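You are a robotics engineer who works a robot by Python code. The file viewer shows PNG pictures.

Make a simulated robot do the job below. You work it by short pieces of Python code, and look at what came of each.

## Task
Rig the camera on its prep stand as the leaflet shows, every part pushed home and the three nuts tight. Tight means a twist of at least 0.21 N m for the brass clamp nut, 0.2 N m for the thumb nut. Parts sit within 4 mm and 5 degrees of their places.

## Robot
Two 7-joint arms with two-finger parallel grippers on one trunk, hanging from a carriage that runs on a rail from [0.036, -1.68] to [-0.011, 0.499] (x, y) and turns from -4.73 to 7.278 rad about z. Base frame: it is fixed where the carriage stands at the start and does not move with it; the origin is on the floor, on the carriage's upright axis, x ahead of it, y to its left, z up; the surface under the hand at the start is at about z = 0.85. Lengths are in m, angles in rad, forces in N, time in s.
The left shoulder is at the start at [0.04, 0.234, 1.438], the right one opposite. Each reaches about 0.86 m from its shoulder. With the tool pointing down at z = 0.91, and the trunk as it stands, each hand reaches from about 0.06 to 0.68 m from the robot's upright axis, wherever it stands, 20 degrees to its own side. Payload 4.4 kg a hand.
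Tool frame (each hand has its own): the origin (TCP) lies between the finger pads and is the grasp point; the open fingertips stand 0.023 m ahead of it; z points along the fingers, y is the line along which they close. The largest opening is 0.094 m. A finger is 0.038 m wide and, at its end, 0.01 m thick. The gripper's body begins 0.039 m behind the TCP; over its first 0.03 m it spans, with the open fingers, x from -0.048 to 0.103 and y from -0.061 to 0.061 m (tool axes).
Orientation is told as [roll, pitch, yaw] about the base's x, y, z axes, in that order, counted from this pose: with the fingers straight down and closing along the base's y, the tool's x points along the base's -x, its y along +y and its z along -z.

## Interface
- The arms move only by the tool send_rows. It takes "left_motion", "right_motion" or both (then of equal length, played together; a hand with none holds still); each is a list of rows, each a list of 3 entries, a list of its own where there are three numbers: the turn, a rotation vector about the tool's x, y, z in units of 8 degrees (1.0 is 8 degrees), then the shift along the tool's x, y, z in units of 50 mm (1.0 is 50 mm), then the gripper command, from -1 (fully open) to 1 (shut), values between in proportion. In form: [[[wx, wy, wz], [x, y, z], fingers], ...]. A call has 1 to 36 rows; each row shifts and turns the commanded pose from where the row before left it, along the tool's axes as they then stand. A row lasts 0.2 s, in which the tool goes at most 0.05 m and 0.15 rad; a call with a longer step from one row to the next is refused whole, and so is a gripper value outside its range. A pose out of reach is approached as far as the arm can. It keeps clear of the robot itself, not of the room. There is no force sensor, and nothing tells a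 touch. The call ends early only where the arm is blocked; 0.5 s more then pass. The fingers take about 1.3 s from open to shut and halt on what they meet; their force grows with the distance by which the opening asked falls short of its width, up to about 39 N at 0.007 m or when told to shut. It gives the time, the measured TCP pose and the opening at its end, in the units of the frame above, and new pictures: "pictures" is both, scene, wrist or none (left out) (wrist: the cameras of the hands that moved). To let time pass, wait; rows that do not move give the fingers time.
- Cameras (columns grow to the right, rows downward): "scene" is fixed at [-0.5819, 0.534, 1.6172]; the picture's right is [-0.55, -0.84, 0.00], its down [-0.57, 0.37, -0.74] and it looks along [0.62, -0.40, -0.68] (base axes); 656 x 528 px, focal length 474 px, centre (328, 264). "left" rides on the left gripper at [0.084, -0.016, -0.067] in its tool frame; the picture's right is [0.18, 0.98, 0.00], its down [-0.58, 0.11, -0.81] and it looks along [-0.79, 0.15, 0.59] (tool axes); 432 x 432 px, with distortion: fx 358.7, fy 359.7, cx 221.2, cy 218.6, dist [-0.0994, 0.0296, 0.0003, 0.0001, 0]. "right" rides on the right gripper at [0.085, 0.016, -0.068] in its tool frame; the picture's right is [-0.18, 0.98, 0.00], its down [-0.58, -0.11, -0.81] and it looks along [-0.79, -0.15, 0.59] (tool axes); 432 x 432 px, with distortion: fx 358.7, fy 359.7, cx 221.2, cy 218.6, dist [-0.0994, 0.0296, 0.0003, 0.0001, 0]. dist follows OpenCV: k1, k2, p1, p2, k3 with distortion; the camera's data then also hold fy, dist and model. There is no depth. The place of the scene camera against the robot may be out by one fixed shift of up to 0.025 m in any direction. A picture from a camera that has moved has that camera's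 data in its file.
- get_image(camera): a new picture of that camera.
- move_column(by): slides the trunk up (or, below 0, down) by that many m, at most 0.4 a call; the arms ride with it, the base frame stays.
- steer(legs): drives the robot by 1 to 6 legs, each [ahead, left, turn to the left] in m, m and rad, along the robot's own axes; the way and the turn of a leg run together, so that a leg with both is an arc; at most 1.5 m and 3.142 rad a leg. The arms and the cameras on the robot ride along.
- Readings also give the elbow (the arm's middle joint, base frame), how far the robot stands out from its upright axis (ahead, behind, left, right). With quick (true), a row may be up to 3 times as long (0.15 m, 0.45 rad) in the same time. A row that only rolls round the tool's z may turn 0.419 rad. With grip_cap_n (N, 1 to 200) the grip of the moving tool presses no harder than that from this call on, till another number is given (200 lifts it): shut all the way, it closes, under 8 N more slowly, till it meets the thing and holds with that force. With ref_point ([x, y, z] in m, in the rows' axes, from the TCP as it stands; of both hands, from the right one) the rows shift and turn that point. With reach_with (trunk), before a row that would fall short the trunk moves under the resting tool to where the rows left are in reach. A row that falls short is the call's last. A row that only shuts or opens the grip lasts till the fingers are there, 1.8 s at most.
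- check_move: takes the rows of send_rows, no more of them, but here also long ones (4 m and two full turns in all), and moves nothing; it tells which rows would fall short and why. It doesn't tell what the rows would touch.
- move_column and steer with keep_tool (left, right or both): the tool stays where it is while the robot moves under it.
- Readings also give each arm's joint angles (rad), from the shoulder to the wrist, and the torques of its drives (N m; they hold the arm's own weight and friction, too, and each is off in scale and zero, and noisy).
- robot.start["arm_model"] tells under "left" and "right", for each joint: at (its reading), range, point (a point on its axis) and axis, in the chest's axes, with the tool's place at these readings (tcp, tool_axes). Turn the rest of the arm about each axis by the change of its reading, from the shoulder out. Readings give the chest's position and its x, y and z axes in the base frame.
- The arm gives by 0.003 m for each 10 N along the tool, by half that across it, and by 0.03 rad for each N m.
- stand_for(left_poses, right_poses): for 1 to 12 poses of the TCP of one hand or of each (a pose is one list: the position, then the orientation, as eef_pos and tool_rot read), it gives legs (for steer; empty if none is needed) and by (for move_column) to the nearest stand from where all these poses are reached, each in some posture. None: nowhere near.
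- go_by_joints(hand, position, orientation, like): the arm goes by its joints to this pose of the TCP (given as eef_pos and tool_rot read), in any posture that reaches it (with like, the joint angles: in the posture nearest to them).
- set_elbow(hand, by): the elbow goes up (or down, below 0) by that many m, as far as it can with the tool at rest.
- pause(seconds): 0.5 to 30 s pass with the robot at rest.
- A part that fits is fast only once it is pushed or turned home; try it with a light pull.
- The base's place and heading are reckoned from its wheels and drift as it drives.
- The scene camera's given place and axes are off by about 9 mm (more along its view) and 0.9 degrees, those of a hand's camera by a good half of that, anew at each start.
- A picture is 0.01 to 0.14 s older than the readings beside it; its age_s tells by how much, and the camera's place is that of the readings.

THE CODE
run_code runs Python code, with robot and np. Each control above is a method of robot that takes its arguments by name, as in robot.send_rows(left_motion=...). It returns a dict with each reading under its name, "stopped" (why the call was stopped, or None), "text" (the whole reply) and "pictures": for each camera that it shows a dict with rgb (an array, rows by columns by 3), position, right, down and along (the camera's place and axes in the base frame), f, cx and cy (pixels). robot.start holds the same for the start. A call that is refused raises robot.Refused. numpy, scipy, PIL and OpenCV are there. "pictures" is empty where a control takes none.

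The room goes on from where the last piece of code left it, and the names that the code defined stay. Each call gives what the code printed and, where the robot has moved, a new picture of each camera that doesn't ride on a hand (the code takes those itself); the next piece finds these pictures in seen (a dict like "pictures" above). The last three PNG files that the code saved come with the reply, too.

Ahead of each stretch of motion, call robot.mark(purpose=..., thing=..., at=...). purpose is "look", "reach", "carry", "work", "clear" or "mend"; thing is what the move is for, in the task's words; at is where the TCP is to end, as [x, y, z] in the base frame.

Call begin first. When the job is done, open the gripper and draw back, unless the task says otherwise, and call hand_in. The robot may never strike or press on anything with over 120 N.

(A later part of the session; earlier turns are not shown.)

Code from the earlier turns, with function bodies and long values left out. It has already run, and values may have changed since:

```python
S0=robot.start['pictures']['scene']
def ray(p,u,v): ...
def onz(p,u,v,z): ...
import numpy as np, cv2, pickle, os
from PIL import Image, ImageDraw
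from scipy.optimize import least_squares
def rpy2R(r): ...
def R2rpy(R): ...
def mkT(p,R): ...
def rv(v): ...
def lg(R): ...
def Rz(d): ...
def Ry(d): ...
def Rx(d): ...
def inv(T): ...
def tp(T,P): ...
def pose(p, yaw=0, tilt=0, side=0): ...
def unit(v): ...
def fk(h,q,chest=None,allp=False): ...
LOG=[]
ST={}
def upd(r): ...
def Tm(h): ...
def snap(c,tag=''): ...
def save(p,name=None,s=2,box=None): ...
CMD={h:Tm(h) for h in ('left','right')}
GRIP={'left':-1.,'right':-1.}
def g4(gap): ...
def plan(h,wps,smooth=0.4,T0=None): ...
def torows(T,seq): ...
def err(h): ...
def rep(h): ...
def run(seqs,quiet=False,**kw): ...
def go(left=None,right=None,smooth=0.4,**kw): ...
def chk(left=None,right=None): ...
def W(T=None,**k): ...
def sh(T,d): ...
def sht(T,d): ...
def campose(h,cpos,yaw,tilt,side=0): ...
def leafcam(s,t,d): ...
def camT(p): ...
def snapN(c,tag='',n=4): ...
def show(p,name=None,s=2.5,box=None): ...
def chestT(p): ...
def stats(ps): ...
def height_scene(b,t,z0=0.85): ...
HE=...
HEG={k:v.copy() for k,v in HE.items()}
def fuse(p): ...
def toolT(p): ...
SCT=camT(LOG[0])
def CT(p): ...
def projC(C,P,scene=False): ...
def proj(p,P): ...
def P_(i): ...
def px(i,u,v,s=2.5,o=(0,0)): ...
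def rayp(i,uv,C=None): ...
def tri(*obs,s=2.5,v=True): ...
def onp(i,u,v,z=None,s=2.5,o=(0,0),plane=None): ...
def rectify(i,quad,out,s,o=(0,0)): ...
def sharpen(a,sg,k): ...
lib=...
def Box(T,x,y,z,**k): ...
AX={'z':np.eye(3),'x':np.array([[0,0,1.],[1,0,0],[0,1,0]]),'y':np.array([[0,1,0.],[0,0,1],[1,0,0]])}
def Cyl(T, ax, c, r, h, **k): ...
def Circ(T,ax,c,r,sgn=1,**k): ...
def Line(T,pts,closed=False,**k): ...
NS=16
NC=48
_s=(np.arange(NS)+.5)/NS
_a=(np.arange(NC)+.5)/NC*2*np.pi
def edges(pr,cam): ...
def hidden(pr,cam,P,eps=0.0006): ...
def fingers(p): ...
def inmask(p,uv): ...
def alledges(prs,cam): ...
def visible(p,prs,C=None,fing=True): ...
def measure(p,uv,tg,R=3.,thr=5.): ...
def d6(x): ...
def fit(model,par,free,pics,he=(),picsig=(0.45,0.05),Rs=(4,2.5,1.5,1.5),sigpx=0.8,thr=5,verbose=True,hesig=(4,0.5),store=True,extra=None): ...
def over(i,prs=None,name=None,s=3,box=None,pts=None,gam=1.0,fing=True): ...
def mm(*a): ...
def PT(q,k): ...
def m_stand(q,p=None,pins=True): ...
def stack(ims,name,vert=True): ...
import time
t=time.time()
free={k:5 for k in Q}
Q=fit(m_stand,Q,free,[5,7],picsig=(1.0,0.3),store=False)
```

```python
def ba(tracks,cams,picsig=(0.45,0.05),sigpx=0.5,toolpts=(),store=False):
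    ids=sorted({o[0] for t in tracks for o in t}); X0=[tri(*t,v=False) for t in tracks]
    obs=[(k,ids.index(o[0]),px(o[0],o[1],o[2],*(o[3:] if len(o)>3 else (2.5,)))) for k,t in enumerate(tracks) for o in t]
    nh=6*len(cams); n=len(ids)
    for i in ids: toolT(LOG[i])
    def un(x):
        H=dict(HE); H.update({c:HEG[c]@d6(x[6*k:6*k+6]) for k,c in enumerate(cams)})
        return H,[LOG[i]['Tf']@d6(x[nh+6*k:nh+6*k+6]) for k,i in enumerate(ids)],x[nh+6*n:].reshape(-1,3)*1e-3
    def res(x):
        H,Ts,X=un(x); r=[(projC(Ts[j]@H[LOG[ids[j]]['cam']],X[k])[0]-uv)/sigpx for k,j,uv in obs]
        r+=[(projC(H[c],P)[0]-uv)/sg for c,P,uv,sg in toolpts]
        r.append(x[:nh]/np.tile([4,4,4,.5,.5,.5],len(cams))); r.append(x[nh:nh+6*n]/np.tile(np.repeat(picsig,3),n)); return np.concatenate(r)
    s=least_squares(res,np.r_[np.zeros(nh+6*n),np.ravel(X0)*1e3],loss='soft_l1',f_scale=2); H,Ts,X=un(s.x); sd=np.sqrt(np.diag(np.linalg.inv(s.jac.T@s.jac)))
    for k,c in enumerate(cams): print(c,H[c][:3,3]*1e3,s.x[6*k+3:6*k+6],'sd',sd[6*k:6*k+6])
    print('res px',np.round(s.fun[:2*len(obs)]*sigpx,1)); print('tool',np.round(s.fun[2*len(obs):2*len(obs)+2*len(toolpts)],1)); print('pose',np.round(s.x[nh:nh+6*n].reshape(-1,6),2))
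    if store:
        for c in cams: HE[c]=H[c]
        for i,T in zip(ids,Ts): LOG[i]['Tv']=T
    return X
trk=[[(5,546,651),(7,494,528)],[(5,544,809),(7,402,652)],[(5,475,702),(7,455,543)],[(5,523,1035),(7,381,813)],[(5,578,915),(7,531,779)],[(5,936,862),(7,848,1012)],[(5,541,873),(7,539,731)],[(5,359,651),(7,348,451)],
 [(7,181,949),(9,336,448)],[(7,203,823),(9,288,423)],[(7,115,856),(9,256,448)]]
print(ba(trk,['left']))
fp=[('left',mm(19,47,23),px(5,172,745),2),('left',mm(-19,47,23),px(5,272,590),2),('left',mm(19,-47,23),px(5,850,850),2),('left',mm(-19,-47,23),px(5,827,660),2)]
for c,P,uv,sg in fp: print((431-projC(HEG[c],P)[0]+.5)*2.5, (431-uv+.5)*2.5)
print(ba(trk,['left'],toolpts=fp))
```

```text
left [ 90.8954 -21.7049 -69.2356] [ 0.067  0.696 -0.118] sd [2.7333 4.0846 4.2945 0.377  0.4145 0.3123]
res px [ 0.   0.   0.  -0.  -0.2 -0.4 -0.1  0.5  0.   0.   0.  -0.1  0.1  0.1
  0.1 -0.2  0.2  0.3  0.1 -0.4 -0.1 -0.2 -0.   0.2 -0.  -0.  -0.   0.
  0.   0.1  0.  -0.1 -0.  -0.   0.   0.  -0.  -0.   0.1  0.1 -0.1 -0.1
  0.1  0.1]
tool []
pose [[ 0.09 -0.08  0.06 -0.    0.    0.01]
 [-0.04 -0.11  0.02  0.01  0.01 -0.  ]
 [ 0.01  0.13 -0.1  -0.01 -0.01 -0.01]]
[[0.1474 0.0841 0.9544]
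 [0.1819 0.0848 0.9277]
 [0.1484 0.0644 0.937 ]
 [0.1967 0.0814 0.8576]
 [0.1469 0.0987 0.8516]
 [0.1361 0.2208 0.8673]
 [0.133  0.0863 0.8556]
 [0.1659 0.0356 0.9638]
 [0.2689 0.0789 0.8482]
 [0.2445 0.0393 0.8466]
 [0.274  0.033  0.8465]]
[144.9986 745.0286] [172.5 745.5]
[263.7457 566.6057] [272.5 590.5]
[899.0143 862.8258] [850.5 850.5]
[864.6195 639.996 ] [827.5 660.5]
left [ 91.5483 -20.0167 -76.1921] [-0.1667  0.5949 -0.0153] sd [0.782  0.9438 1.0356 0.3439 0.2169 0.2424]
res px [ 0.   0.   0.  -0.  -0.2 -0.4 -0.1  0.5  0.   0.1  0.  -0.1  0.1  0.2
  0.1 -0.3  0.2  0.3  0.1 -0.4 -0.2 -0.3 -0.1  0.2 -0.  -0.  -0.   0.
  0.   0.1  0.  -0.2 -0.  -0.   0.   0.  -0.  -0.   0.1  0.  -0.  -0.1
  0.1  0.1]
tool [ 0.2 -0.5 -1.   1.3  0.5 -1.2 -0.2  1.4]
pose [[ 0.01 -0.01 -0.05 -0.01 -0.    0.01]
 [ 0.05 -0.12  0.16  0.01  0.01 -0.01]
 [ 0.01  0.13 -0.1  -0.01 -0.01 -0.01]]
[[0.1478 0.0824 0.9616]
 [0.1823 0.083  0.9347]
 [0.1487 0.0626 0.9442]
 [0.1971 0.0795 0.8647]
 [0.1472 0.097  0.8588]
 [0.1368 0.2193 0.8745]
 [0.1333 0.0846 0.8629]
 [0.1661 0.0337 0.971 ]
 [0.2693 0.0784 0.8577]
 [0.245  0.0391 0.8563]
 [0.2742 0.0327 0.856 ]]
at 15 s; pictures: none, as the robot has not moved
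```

```python
X=ba(trk,['left'],toolpts=fp,store=True)
a=onp(9,569,580,.872); b=onp(9,467,1075,.872); print(a,b,onp(9,678,590,.872),onp(9,646,1075,.872))
ry=np.degrees(np.arctan2(*(b-a)[[1,0]])); pg=a+unit(b-a)*0.172; print(ry,pg)
TLp=pose([pg[0],pg[1],0.935],-180+ry,0)
TRo=campose('right',[0.085,0.275,1.065],-72+11,19); print(TRo[:3,3])
wr=[W(pose([-0.25,-0.05,1.08],-72,5)),W(pose([-0.05,0.14,1.08],-65,14)),W(TRo)]
chk(left=[W(TLp)],right=wr)
robot.mark(purpose='reach',thing='first rod',at=TLp[:3,3].tolist())
r=go(left=[W(TLp,g=g4(0.032))],right=wr)
pl=snapN('left','rodpre'); pr=snapN('right','obs'); show(pl); show(pr)
stats(LOG[-2:]); print(ST['chest position'])
```

```text
left [ 91.5483 -20.0167 -76.1921] [-0.1667  0.5949 -0.0153] sd [0.782  0.9438 1.0356 0.3439 0.2169 0.2424]
res px [ 0.   0.   0.  -0.  -0.2 -0.4 -0.1  0.5  0.   0.1  0.  -0.1  0.1  0.2
  0.1 -0.3  0.2  0.3  0.1 -0.4 -0.2 -0.3 -0.1  0.2 -0.  -0.  -0.   0.
  0.   0.1  0.  -0.2 -0.  -0.   0.   0.  -0.  -0.   0.1  0.  -0.  -0.1
  0.1  0.1]
tool [ 0.2 -0.5 -1.   1.3  0.5 -1.2 -0.2  1.4]
pose [[ 0.01 -0.01 -0.05 -0.01 -0.    0.01]
 [ 0.05 -0.12  0.16  0.01  0.01 -0.01]
 [ 0.01  0.13 -0.1  -0.01 -0.01 -0.01]]
[0.3758 0.2239 0.872 ] [0.572  0.2304 0.872 ] [0.374  0.2686 0.872 ] [0.5637 0.2737 0.872 ]
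1.9085699579225863 [0.5477 0.2296 0.872 ]
[0.1212 0.1772 1.0283]
left 5 rows: every row is in reach
right 17 rows: every row is in reach
left pos [0.5457 0.2288 0.9358] err mm [-2.  -0.8  0.8] deg [0.   0.   0.07] gap 0.0318 q [-0.71  1.46 -0.36  1.78  1.06 -0.58 -1.06]
right pos [0.12   0.1776 1.031 ] err mm [-1.2  0.4  2.7] deg [ 0.06 -0.15 -0.08] gap 0.0941 q [ 0.84 -0.01 -1.82  1.94  0.48 -1.61  1.48]
11 left read [ 84.3 -16.6 -67.5] [ 0.11 -0.02 -0.01] cmd [ 82.3 -16.  -68.3] [ 0.11 -0.02 -0.08] fk [ 84.  -17.6 -67. ] [-0.01 -0.1  -0.05]
12 right read [ 86.6  15.6 -69.2] [0.08 0.08 0.07] cmd [ 86.6  14.9 -72.1] [-0.04  0.06  0.2 ] fk [ 86.7  16.4 -69.3] [ 0.09 -0.05  0.01]
[-0.0088, 0.4177, 1.4384]
at 19 s; pictures: scene, p11.png, p12.png
```

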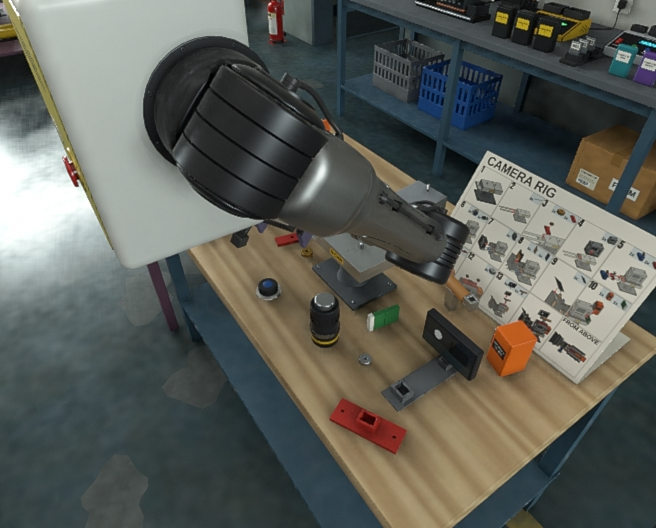

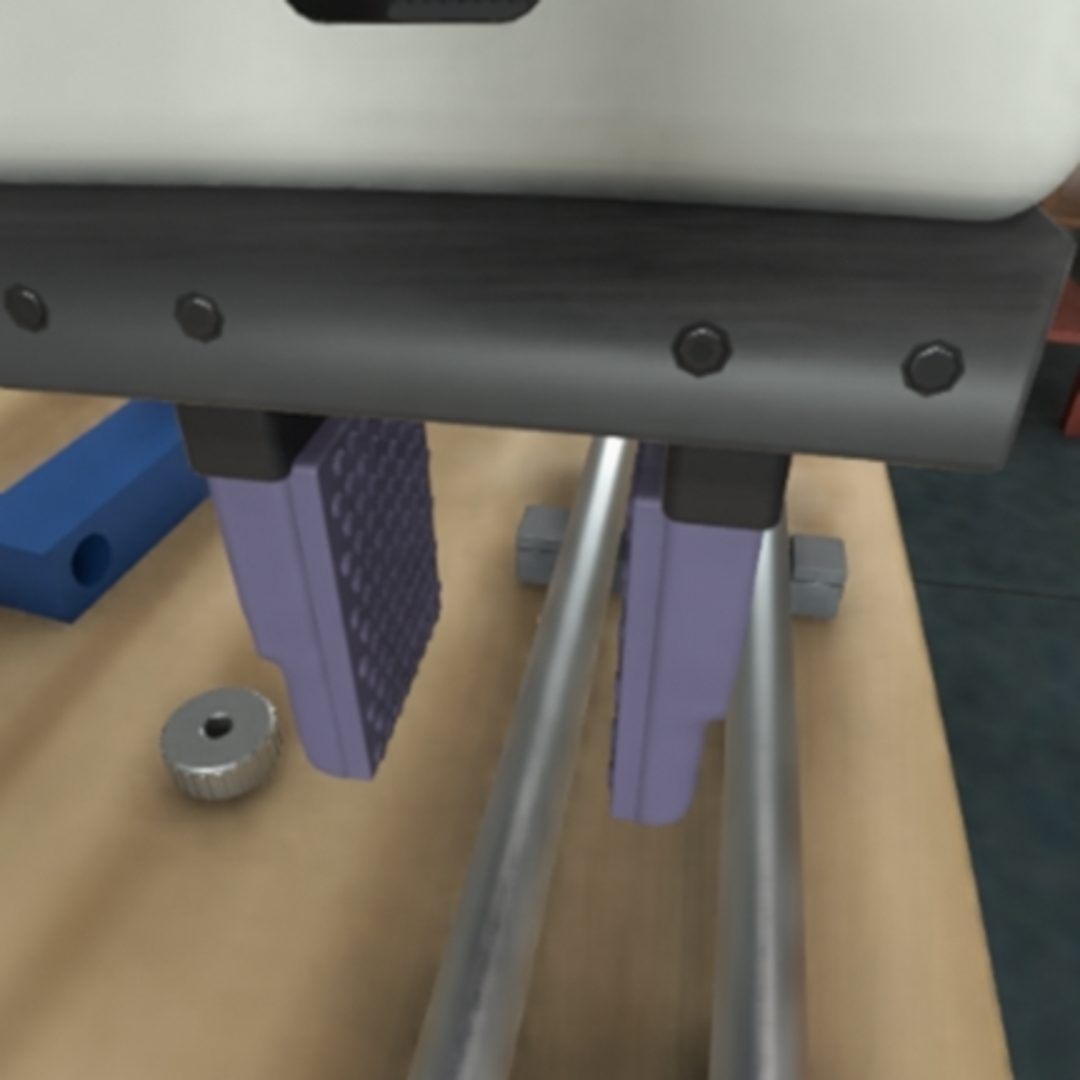

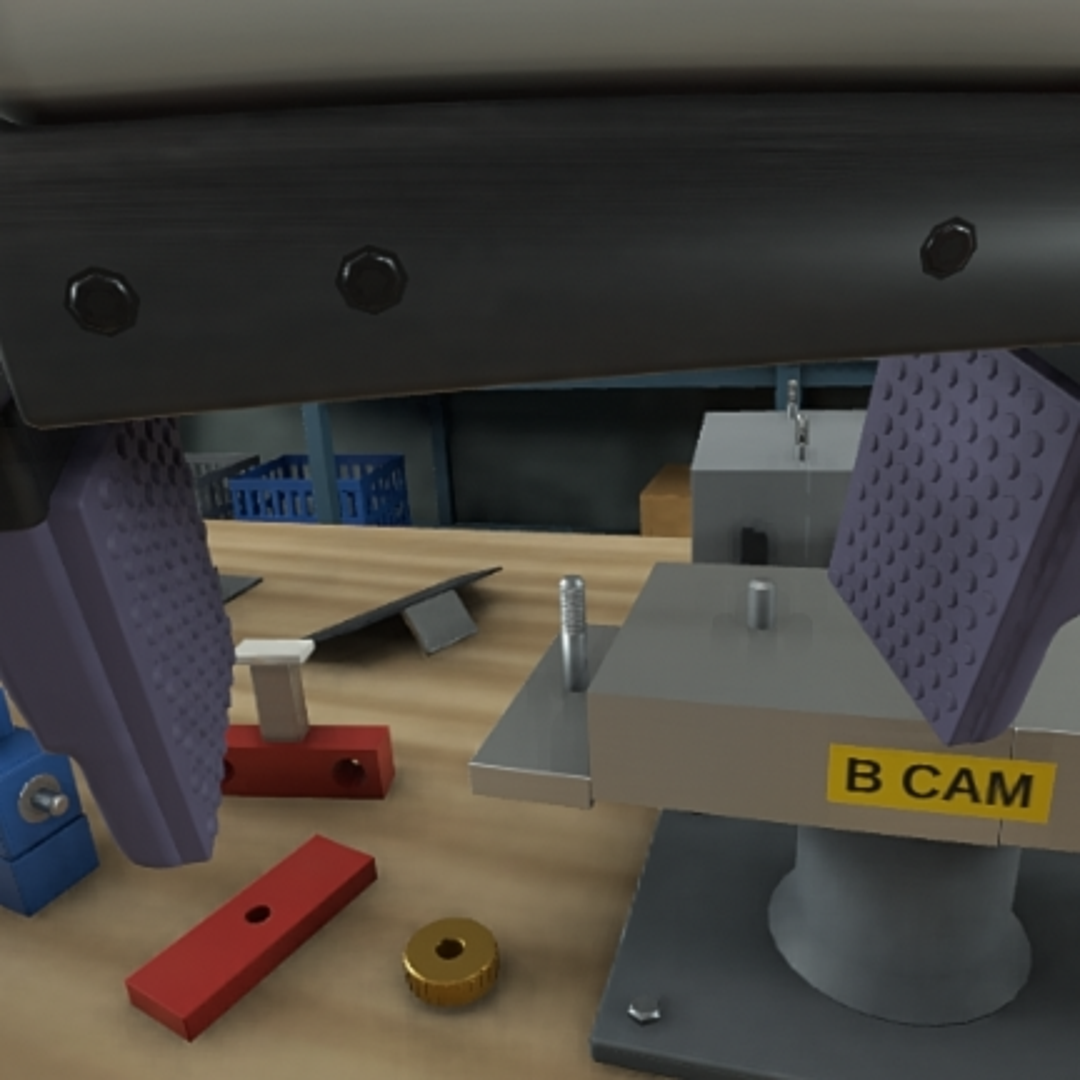

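```python
over(11,None,s=7,box=(70,150,310,345),name='a.png')
over(12,None,s=5,box=(0,200,300,432),name='b.png')
trk2=[[(5,546,651),(7,494,528),(12,589,693)],[(5,544,809),(7,402,652),(12,471,764)],[(5,475,702),(7,455,543)],[(5,523,1035),(7,381,813),(12,449,947)],[(5,578,915),(7,531,779),(12,591,1043)],[(5,936,862),(7,848,1012)],[(5,541,873),(7,539,731),(12,644,1008)],[(5,359,651),(7,348,451),(12,572,580)],
 [(7,181,949),(9,336,448),(12,257,913)],[(7,203,823),(9,288,423),(12,375,856)],[(7,115,856),(9,256,448),(12,318,835)],[(9,420,453),(12,187,1018)],[(9,274,874),(11,217,725)],[(9,494,675),(11,527,505)],[(9,737,701),(11,843,540)],[(9,733,759),(11,838,618)],[(9,145,777),(11,72,624)],[(5,387,549),(12,761,585)]]
fp2=fp+[('left',mm(19,15.9,23),px(11,373,778),2),('left',mm(-19,15.9,23),px(11,441,612),2),('left',mm(19,-15.9,23),px(11,613,820),2),
 ('right',mm(19,47,23),px(12,212,859),2),('right',mm(19,-47,23),px(12,949,744),2),('right',mm(-19,-47,23),px(12,828,576),2),('right',mm(-19,47,23),px(12,235,660),3)]
print(ba(trk2,['left','right']))
X=ba(trk2,['left','right'],toolpts=fp2,store=True); print(X)
```

```text
left [ 92.893  -20.8093 -73.4598] [0.0318 0.5656 0.2821] sd [1.7748 2.8383 2.0276 0.2562 0.251  0.1854]
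right [ 85.5631  21.3103 -65.5702] [ 0.3095  0.4046 -0.3746] sd [1.6662 3.2285 1.9159 0.3551 0.3023 0.2562]
res px [ 0.1 -0.  -0.1 -0.3 -0.1  0.3  0.1 -0.1 -0.1  0.7  0.4 -0.4  0.   0.1
  0.  -0.1  0.  -0.  -0.1 -0.3 -0.1  0.2  0.4  0.2 -0.2 -0.2  0.3 -0.1
 -0.2 -0.3 -0.1  0.3 -0.4 -0.2  0.2 -0.  -0.4  0.2 -0.   0.3  0.3 -0.1
 -0.1 -0.2 -0.  -0.3 -0.2 -0.1 -0.3  0.4  0.2  0.3  0.   0.2  0.1 -0.5
 -0.2  0.1  0.1 -0.1  0.2  0.1  0.3  0.2  0.1 -0.1  0.1 -0.1 -0.1  0.1
 -0.1 -0.   0.1  0.   0.4  0.2 -0.3 -0.2  0.1  0.1 -0.1 -0.  -0.1  0.1
  0.1 -0.1 -0.  -0.1 -0.   0.1]
tool []
pose [[ 0.09  0.03 -0.07 -0.    0.01  0.01]
 [-0.03 -0.19  0.1   0.01  0.   -0.01]
 [-0.19  0.66 -0.19 -0.02 -0.02 -0.02]
 [ 0.19 -0.49  0.1   0.01  0.01  0.01]
 [ 0.    0.06  0.03  0.    0.   -0.  ]]
[[0.1473 0.083  0.9566]
 [0.1823 0.0832 0.93  ]
 [0.1484 0.063  0.9394]
 [0.1973 0.0796 0.8588]
 [0.1466 0.0971 0.8522]
 [0.1367 0.221  0.8678]
 [0.1335 0.0851 0.8573]
 [0.166  0.034  0.9668]
 [0.2706 0.0794 0.8538]
 [0.2461 0.0398 0.8527]
 [0.2752 0.0331 0.852 ]
 [0.265  0.1248 0.8523]
 [0.527  0.1577 0.8632]
 [0.4332 0.2052 0.8647]
 [0.4281 0.2937 0.8624]
 [0.4403 0.295  0.8448]
 [0.4884 0.0861 0.8441]
 [0.1098 0.0327 0.969 ]]
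left [ 91.7658 -20.3004 -76.5892] [-0.101   0.604   0.3173] sd [0.6169 0.677  0.7919 0.2292 0.1819 0.1615]
right [ 84.0104  21.3869 -68.3322] [ 0.0901  0.3495 -0.4371] sd [0.7331 0.7551 0.7767 0.2747 0.231  0.2081]
res px [ 0.  -0.1 -0.1 -0.3 -0.1  0.3  0.1 -0.1 -0.1  0.6  0.3 -0.4  0.   0.1
  0.  -0.1  0.1  0.  -0.1 -0.3 -0.1  0.2  0.4  0.2 -0.3 -0.2  0.2  0.
 -0.2 -0.3 -0.1  0.3 -0.4 -0.3  0.1 -0.1 -0.4  0.3 -0.   0.4  0.3 -0.1
 -0.1 -0.4 -0.  -0.3 -0.2 -0.1 -0.3  0.4  0.2  0.3  0.1  0.2  0.1 -0.5
 -0.1  0.1  0.1 -0.1  0.2 -0.   0.3  0.2  0.1 -0.2  0.2 -0.1 -0.1  0.1
 -0.1 -0.   0.1  0.   0.4  0.2 -0.3 -0.2  0.1  0.  -0.  -0.  -0.1  0.1
  0.1 -0.  -0.  -0.1 -0.   0.1]
tool [-0.  -0.8 -1.   1.1  0.7 -0.6  0.1  1.8 -0.5 -1.1 -1.2  1.2  1.4  0.1
  0.1 -0.4  0.1 -1.2  0.3  0.7 -0.1  2.6]
pose [[ 0.11  0.01 -0.07 -0.    0.01  0.01]
 [ 0.12 -0.26  0.21  0.02  0.01 -0.01]
 [-0.12  0.7  -0.25 -0.03 -0.02 -0.02]
 [ 0.1  -0.41  0.07  0.    0.    0.01]
 [-0.04 -0.05  0.03  0.    0.   -0.01]]
[[0.1473 0.0824 0.9608]
 [0.1821 0.0826 0.9343]
 [0.1483 0.0624 0.9437]
 [0.197  0.0789 0.8635]
 [0.1465 0.0963 0.8569]
 [0.1368 0.2196 0.8727]
 [0.1334 0.0844 0.862 ]
 [0.1659 0.0336 0.9711]
 [0.2698 0.0788 0.8586]
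 [0.2454 0.0393 0.8577]
 [0.2744 0.0326 0.8569]
 [0.2643 0.1241 0.8571]
 [0.5251 0.1565 0.8663]
 [0.4312 0.2041 0.868 ]
 [0.4261 0.2929 0.8657]
 [0.4383 0.2942 0.8479]
 [0.4865 0.0849 0.8474]
 [0.1099 0.0323 0.9733]]
at 19 s; pictures: a.png, b.png
```

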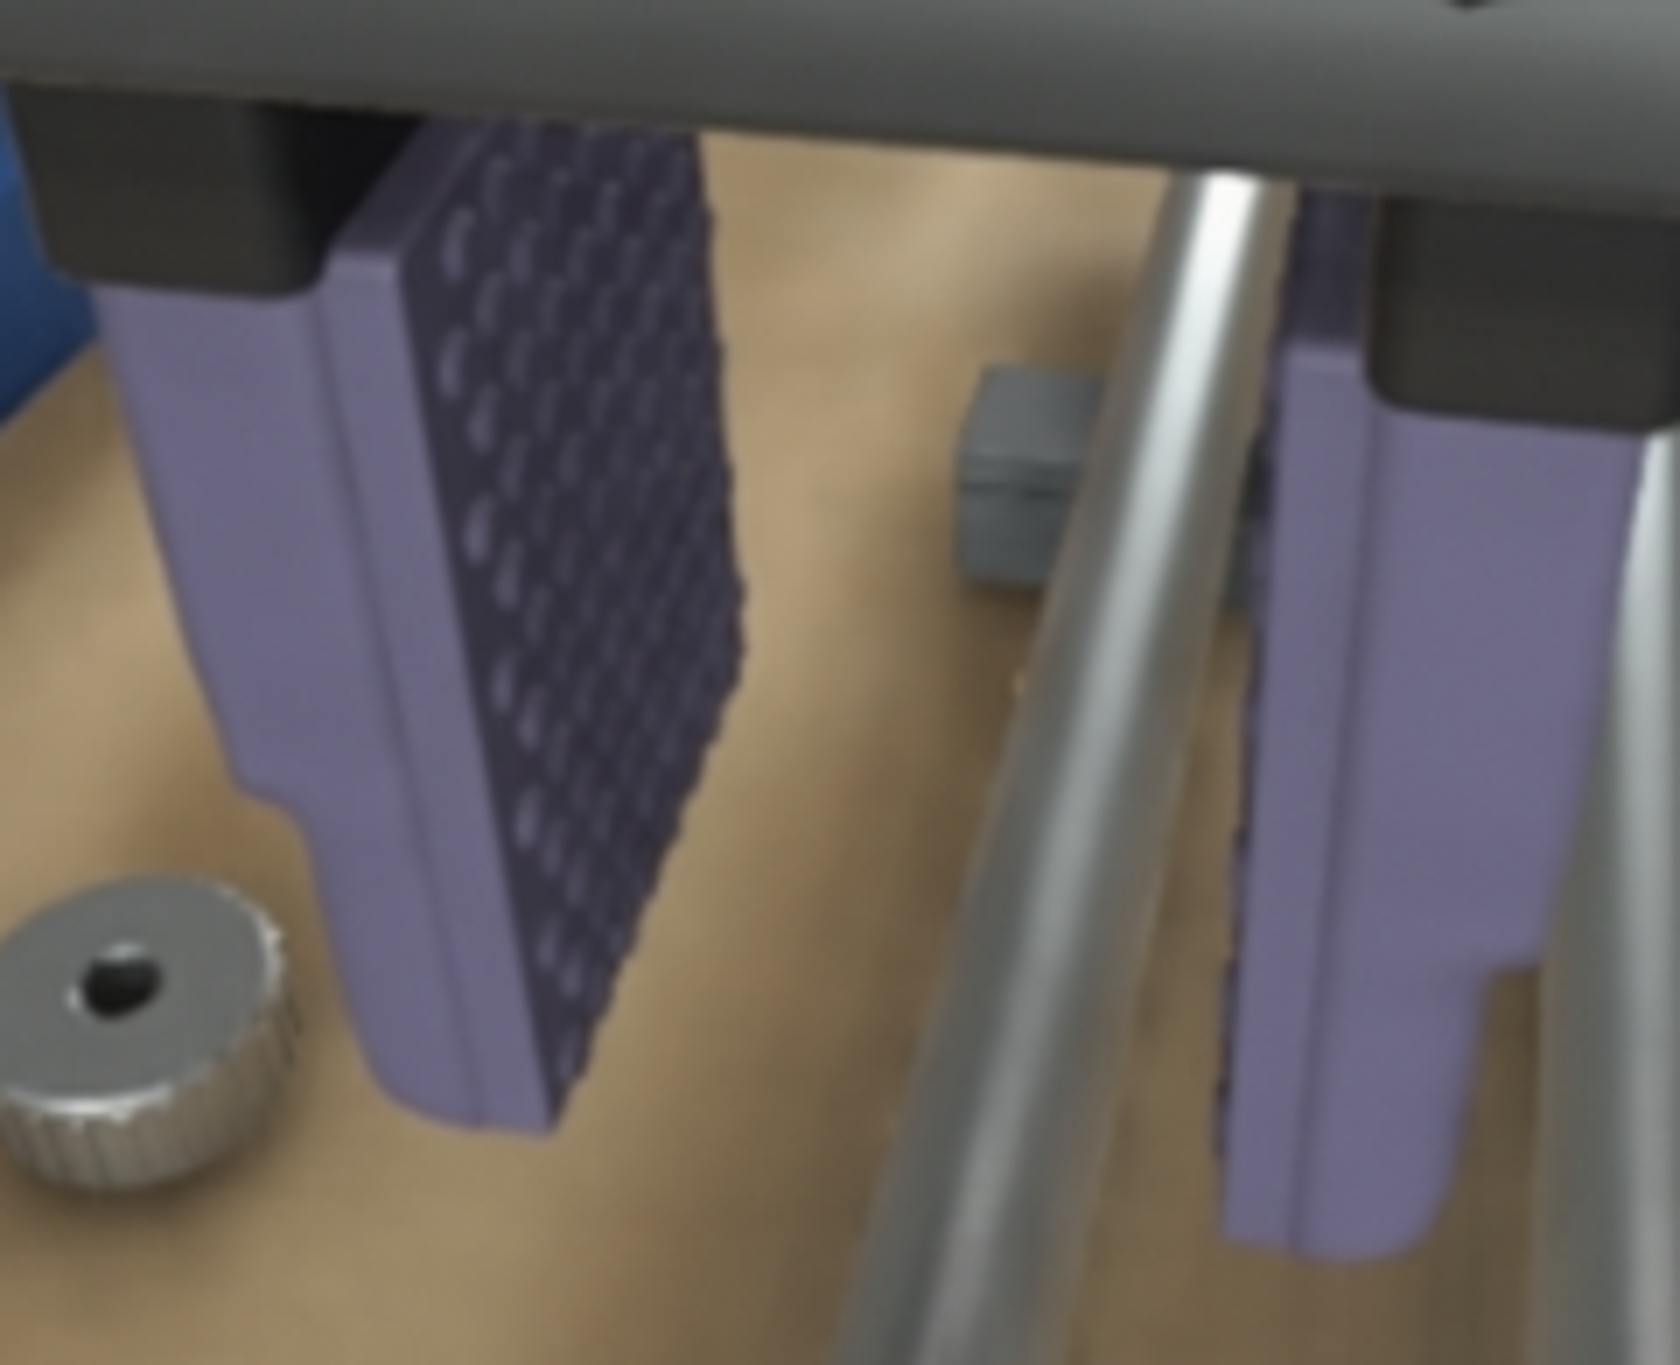

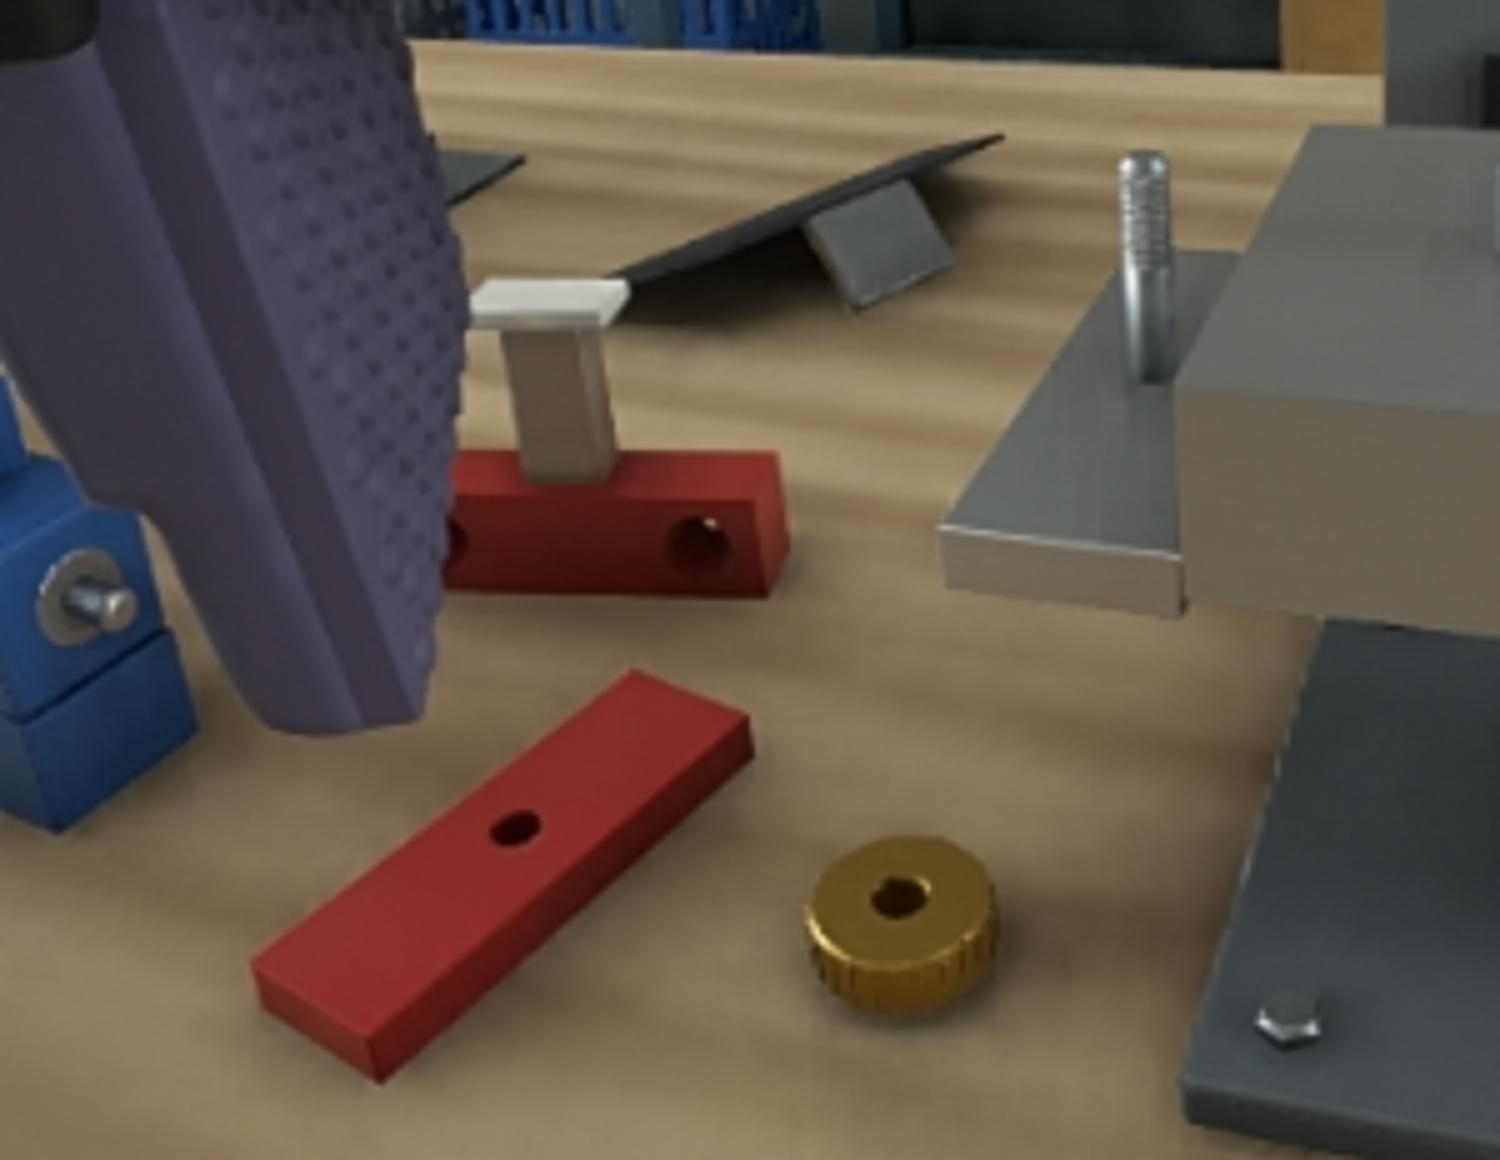

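```python
Q.update(Gx=148.2,Gy=34,Gz=961,Gyaw=1.1,tz=850,fT=104,fB=111,
  Bx=269.8,By=78.8,Byaw=76.8,bL=87,bW=29,bH=7.7,bh=3.7,
  Nx=197,Ny=78.9,nR=13.5,nH=12,nh=3.7, Mx=525.1,My=156.5,mR=12.5,mH=14,mh=3.3,
  R1x=375,R1y=224,R1yaw=1.9,R2x=374,R2y=268.6,R2yaw=1.6,Rz=868,rr=6.4,rL=285,
  fw=18.8,fd=0.3,fz0=-22,fz1=23,ft=3.3)
k=1e-3
def m_bar(q,T): return [Box(T,(-q['bL']/2*k,q['bL']/2*k),(-q['bW']/2*k,q['bW']/2*k),(0,q['bH']*k)),Circ(T,'z',mm(0,0,q['bH']),q['bh']*k)]
def m_nut(q,T,n='n'): return [Cyl(T,'z',mm(0,0,0),q[n+'R']*k,(0,q[n+'H']*k)),Circ(T,'z',mm(0,0,q[n+'H']),q[n+'h']*k)]
def m_rod(q,T): return [Cyl(T,'x',mm(0,0,0),q['rr']*k,(0,q['rL']*k),n=5)]
def onT(q,n): return mkT(mm(q[n+'x'],q[n+'y'],q['tz']),Rz(q.get(n+'yaw',0)))
def rodT(q,n): return mkT(mm(q[n+'x'],q[n+'y'],q['Rz']),Rz(q[n+'yaw']))
def m_pads(q,p):
    if p['cam']=='scene': return []
    g=p['gap']/2*1e3+q['fd']; o=[]
    for s in (-1,1):
        o.append(Line(p['Tt'],[mm(q['fw'],s*(g+q['ft']),q['fz0']),mm(q['fw'],s*g,q['fz0']),mm(q['fw'],s*g,q['fz1']),mm(q['fw'],s*(g+q['ft']),q['fz1'])],fing=True))
    return o
_vis=visible
def visible(p,prs,C=None,fing=True):
    C=CT(p) if C is None else C; cam=C[:3,3]; sc=p['cam']=='scene'
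    P,D,ok,who=alledges(prs,cam); ok=ok&(((P-cam)@C[:3,2])>0.02)
    uv=projC(C,P,sc); tg=projC(C,P+D*.5,sc)-projC(C,P-D*.5,sc)
    ok&=inmask(p,uv); isf=np.array([bool(pr.get('fing')) for pr in prs])[who]
    for pr in prs:
        ii=np.where(ok)[0]
        if len(ii): ok[ii[hidden(pr,cam,P[ii])]]=False
    for pr in ([] if sc or not fing else fingers(p)):
        ii=np.where(ok&~isf)[0]
        if len(ii): ok[ii[hidden(pr,cam,P[ii])]]=False
    return P,uv,tg,ok,who
def m_all1(q,p):
    q=dict(q); q['fB']=q['Gz']-q['tz']; o=[]
    if p['id'] in (5,7,12): o+=m_stand(q)+m_nut(q,onT(q,'N'))
    if p['id'] in (7,9,12): o+=m_bar(q,onT(q,'B'))
    if p['id'] in (9,11): o+=m_rod(q,rodT(q,'R1'))+m_rod(q,rodT(q,'R2'))+m_nut(q,onT(q,'M'),'m')
    return o+m_pads(q,p)
def pinfo(i):
    p=P_(i); return dict(id=p['id'],cam=p['cam'],Tt=toolT(p) if p['cam']!='scene' else SCT,gap=p.get('gap'))
free={n:3 for n in Q if n not in('fB','rL')}; free.update(fw=0.4,fz1=0.4,fd=0.7)
t=time.time(); Q=fit(m_all1,Q,free,[5,7,9,11,12],he=('left','right'),Rs=(3.5,2,1.5)); print(time.time()-t)
stack([over(i,m_all1(Q,pinfo(i)),name=False,s=3.5) for i in (5,7)],'a.png')
stack([over(i,m_all1(Q,pinfo(i)),name=False,s=3.5) for i in (9,11)],'b.png')
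over(12,m_all1(Q,pinfo(12)),s=4)
```

```text
Gx=149.50(0.38) Gy=32.47(0.41) Gz=961.42(0.56) Gyaw=1.21(0.11) pL=169.45(1.20) pW=99.58(0.31) pH=32.32(0.28) lL=34.39(0.18) lT=25.65(0.19) lB=35.64(0.22) hy=29.95(0.19) hz=17.54(0.24) hr=7.51(0.13) sx=15.05(0.20) sr=2.03(0.13) st=7.83(0.43) p1=39.72(0.29) p2=107.92(1.53) pr=3.63(0.15) ph=11.96(0.34) fx0=-168.95(0.83) fx1=-0.34(0.26) fW=128.74(0.50) fT=103.50(0.40) tz=850.32(0.71) Bx=270.76(0.45) By=79.44(0.44) Byaw=77.29(0.22) bL=87.93(0.36) bW=29.84(0.21) bH=9.34(0.24) bh=4.25(0.21) Nx=197.99(0.40) Ny=79.09(0.40) nR=14.56(0.12) nH=12.85(0.31) nh=4.10(0.20) Mx=524.47(0.51) My=155.63(0.48) mR=12.65(0.13) mH=14.21(0.51) mh=3.02(0.19) R1x=374.84(1.77) R1y=223.91(0.46) R1yaw=1.25(0.10) R2x=374.32(1.77) R2y=268.90(0.45) R2yaw=1.36(0.13) Rz=867.89(1.43) rr=7.55(0.08) fw=18.58(0.34) fd=0.82(0.07) fz0=-22.58(0.59) fz1=23.15(0.38) ft=3.29(3.00)
HE left [ 92.58 -20.67 -77.93] [-0.    0.58  0.5 ] sd [0.2  0.47 0.4  0.1  0.08 0.06]
HE right [ 85.28  21.31 -69.06] [-0.18  0.38  0.01] sd [0.28 0.49 0.41 0.12 0.12 0.09]
 pic 5 n 782 med 0.25 dpose mm [-0.28 -0.2  -0.05] deg [-0.01 -0.02  0.01]
 pic 7 n 712 med 0.25 dpose mm [ 0.22 -0.04 -0.18] deg [ 0.02 -0.    0.01]
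 pic 9 n 535 med 0.17 dpose mm [-0.28 -0.51  0.34] deg [-0.03  0.03 -0.01]
 pic 11 n 276 med 0.16 dpose mm [ 0.11  0.61 -0.08] deg [ 0.01 -0.   -0.  ]
 pic 12 n 752 med 0.21 dpose mm [ 0.19  0.18 -0.04] deg [ 0.   -0.01 -0.  ]
56.889352321624756
at 19 s; pictures: o12.png
```

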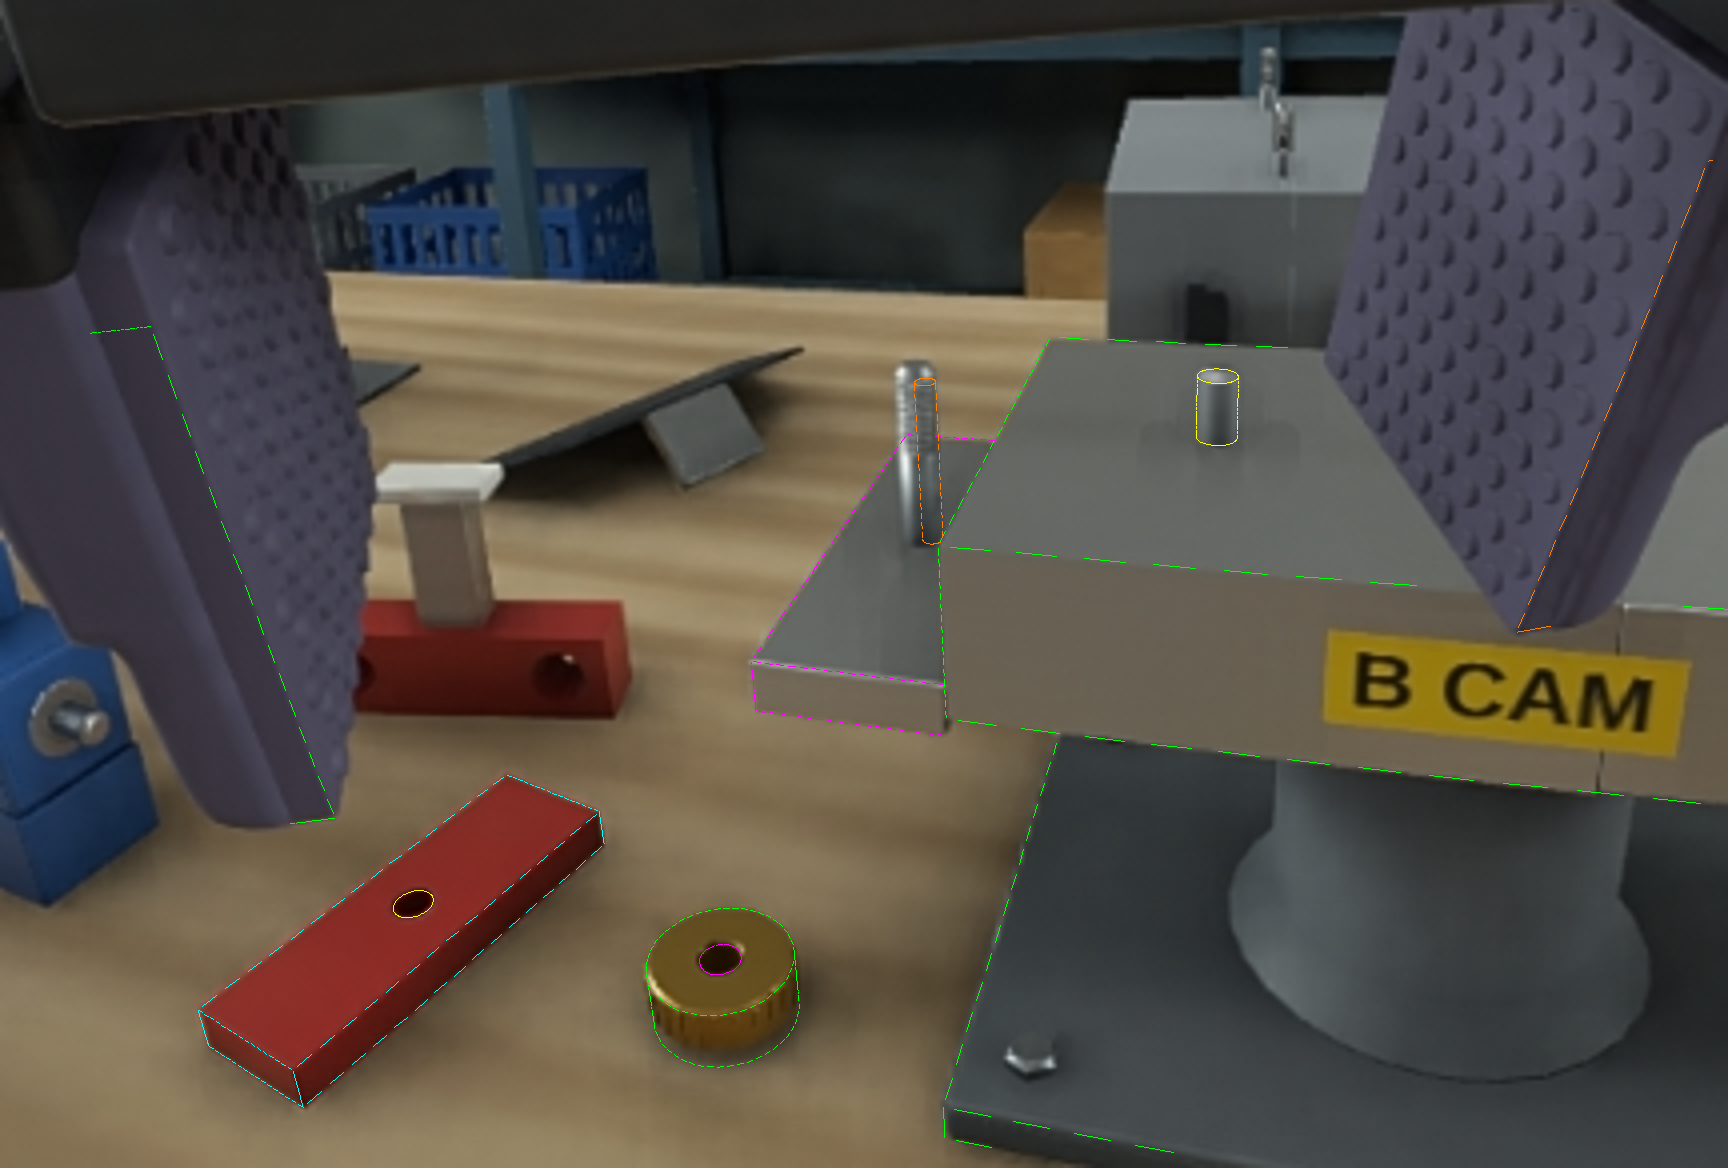

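```python
print(os.cpu_count())
Q.update(sx=17,sr=4,st=11,pW=100,hy=30,rr=7.5,hr=7.5,pL=170,fW=130,fx0=-170,fx1=0,rL=300,fz0=-27,pr=4,p2=110,p1=40,nB=3)
def m_nut(q,T,n='n'): return [Cyl(T,'z',mm(0,0,0),q[n+'R']*k,(q.get(n+'B',0)*k,q[n+'H']*k)),Circ(T,'z',mm(0,0,q[n+'H']),q[n+'h']*k)]
Q['mB']=0
free={n:2 for n in Q if n not in('fB','rL','sr','pr','hy','rr','pL','fx0','fx1','ft')}; free.update(fw=0.4,fz1=0.4,fd=0.7,pW=0.3,fW=0.5)
t=time.time(); Q=fit(m_all1,Q,free,[5,7,9,11,12],he=('left','right'),Rs=(2,1.5)); print(time.time()-t)
stack([over(i,m_all1(Q,pinfo(i)),name=False,s=3.5) for i in (5,7)],'a1.png')
stack([over(i,m_all1(Q,pinfo(i)),name=False,s=3.5) for i in (9,11)],'b1.png')
over(12,m_all1(Q,pinfo(12)),s=4)
```

```text
2
Gx=149.20(0.36) Gy=32.19(0.37) Gz=961.11(0.51) Gyaw=1.22(0.10) pW=100.03(0.20) pH=32.27(0.26) lL=34.54(0.17) lT=25.89(0.17) lB=35.64(0.22) hz=17.64(0.23) hr=7.55(0.13) sx=16.79(0.18) st=10.03(0.35) p1=40.22(0.32) p2=110.38(1.11) ph=11.91(0.37) fW=129.67(0.32) fT=103.43(0.31) tz=850.11(0.62) Bx=270.63(0.40) By=79.51(0.41) Byaw=77.22(0.22) bL=87.89(0.34) bW=29.90(0.21) bH=9.36(0.24) bh=4.26(0.20) Nx=197.86(0.37) Ny=79.06(0.37) nR=14.62(0.11) nH=12.70(0.32) nh=4.11(0.19) Mx=524.47(0.74) My=155.62(0.65) mR=12.66(0.14) mH=14.15(1.08) mh=3.02(0.19) R1x=375.23(1.20) R1y=224.09(0.40) R1yaw=1.25(0.10) R2x=374.77(1.23) R2y=269.03(0.42) R2yaw=1.32(0.12) Rz=868.34(0.85) fw=18.69(0.31) fd=0.85(0.07) fz0=-27.28(0.42) fz1=23.24(0.37) nB=4.16(0.48) mB=-0.11(1.20)
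HE left [ 92.8  -20.61 -77.88] [-0.03  0.54  0.48] sd [0.17 0.43 0.36 0.08 0.07 0.05]
HE right [ 85.27  21.45 -69.49] [-0.09  0.31  0.07] sd [0.29 0.52 0.39 0.12 0.13 0.09]
 pic 5 n 787 med 0.23 dpose mm [-0.06 -0.29  0.02] deg [-0.01 -0.01  0.02]
 pic 7 n 707 med 0.24 dpose mm [ 0.25  0.09 -0.14] deg [ 0.02  0.01 -0.01]
 pic 9 n 547 med 0.16 dpose mm [-0.25 -0.57  0.27] deg [-0.02  0.02 -0.01]
 pic 11 n 289 med 0.18 dpose mm [ 0.13  0.63 -0.15] deg [ 0.01 -0.    0.  ]
 pic 12 n 754 med 0.22 dpose mm [-0.04  0.15 -0.  ] deg [ 0.   -0.01 -0.  ]
39.8611261844635
at 19 s; pictures: o12.png
```

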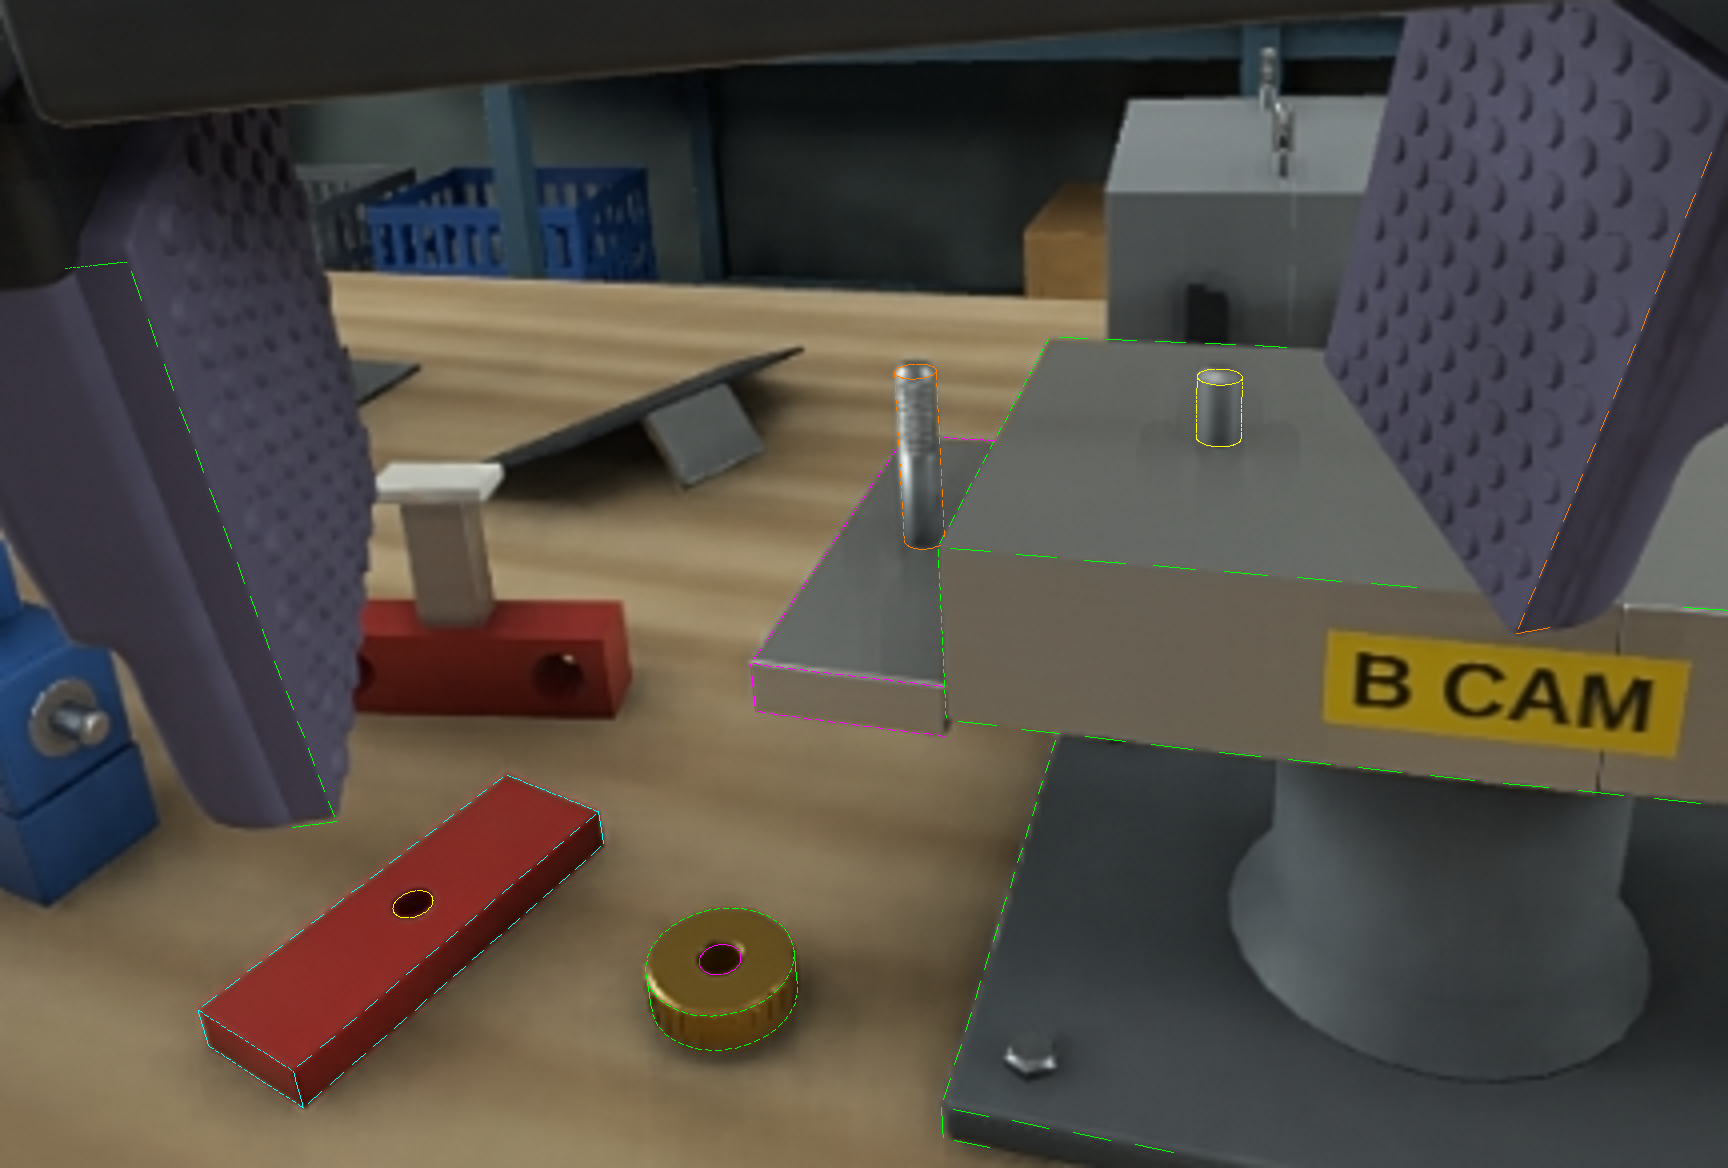

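```python
G=PT(Q,'G')
print('seam',tp(inv(G),onp(12,1015,735,plane=(tp(G,mm(0,50,0)),G[:3,1]))))
def est(h):
    """fused pose from the readings (no picture needed)"""
    r=robot.get_image(camera=h); p=dict(r['pictures'][h]); p['cam']=h; p['T']=Tm(h); p['q']=np.array(ST[h+'_joint angles']); p['chest']=(ST['chest position'],ST['chest axes'])
    return fuse(p)
def dT(A,B): return np.round((A[:3,3]-B[:3,3])*1e3,2), np.round(np.degrees(lg(A[:3,:3]@B[:3,:3].T)),2)
CMD['left']=toolT(LOG[11]).copy()
pg=tp(rodT(Q,'R1'),mm(180,0,11)); Tg=pose(pg,-180+Q['R1yaw'],0)
robot.mark(purpose='reach',thing='first rod',at=pg.tolist())
r=go(left=[W(sh(Tg,[0,0,.03]),v=0.1),W(Tg,v=0.08)])
print('fused-cmd',dT(est('left'),CMD['left']))
r=robot.send_rows(left_motion=[[[0,0,0],[0,0,0],1.0]]); upd(r); GRIP['left']=1.; rep('left')
pl=snapN('left','rodgrip'); show(pl); print('fused-cmd',dT(toolT(pl),CMD['left'])); print(r['text'])
```

```text
seam [-0.1007  0.05   -0.0022]
left pos [0.5581 0.2269 0.8776] err mm [ 2.9 -1.1 -1.7] deg [0.4  0.12 0.16] gap 0.0318 q [-0.51  1.23 -0.43  1.57  1.09 -0.67 -1.32]
fused-cmd (array([ 2.7 , -1.05, -1.36]), array([0.3 , 0.09, 0.1 ]))
left pos [0.558  0.2267 0.8784] err mm [ 2.8 -1.3 -0.9] deg [-0.17 -0.    0.1 ] gap 0.0136 q [-0.52  1.23 -0.42  1.57  1.08 -0.66 -1.31]
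fused-cmd (array([ 2.73, -1.15, -0.77]), array([-0.2 , -0.04,  0.13]))
clock: 21.6
left_eef_pos: [0.558, 0.2267, 0.8784]
left_tool_rot: [0.003, 0.0, -3.118]
left_finger_gap: 0.0136
left_joint angles: [-0.518, 1.234, -0.424, 1.574, 1.079, -0.66, -1.311]
left_joint torques: [2.18, 15.45, 2.44, -0.62, -0.09, 0.11, 0.12]
left_elbow: [0.5752, 0.4169, 1.308]
right_eef_pos: [0.1198, 0.1778, 1.0311]
right_tool_rot: [0.003, -0.332, -1.067]
right_finger_gap: 0.0941
right_joint angles: [0.838, -0.007, -1.819, 1.937, 0.478, -1.613, 1.482]
right_joint torques: [11.95, -7.74, 8.34, 4.32, -0.26, 0.06, -0.1]
right_elbow: [-0.2094, 0.1067, 1.1811]
left joints allow a turn about the tool's z of: [1.745, -6.283]
trunk travel left (down, up): [-0.575, 0.195]
robot x, y, heading: [-0.0115, 0.4219, -1.578]
stands out: [0.396, 0.094, 0.684, 0.296]
chest position: [-0.0088, 0.418, 1.4384]
chest axes: [[-0.0055, -1.0, -0.0002], [1.0, -0.0055, 0.0], [0.0, -0.0002, 1.0]]
at 22 s; pictures: scene, p13.png
```

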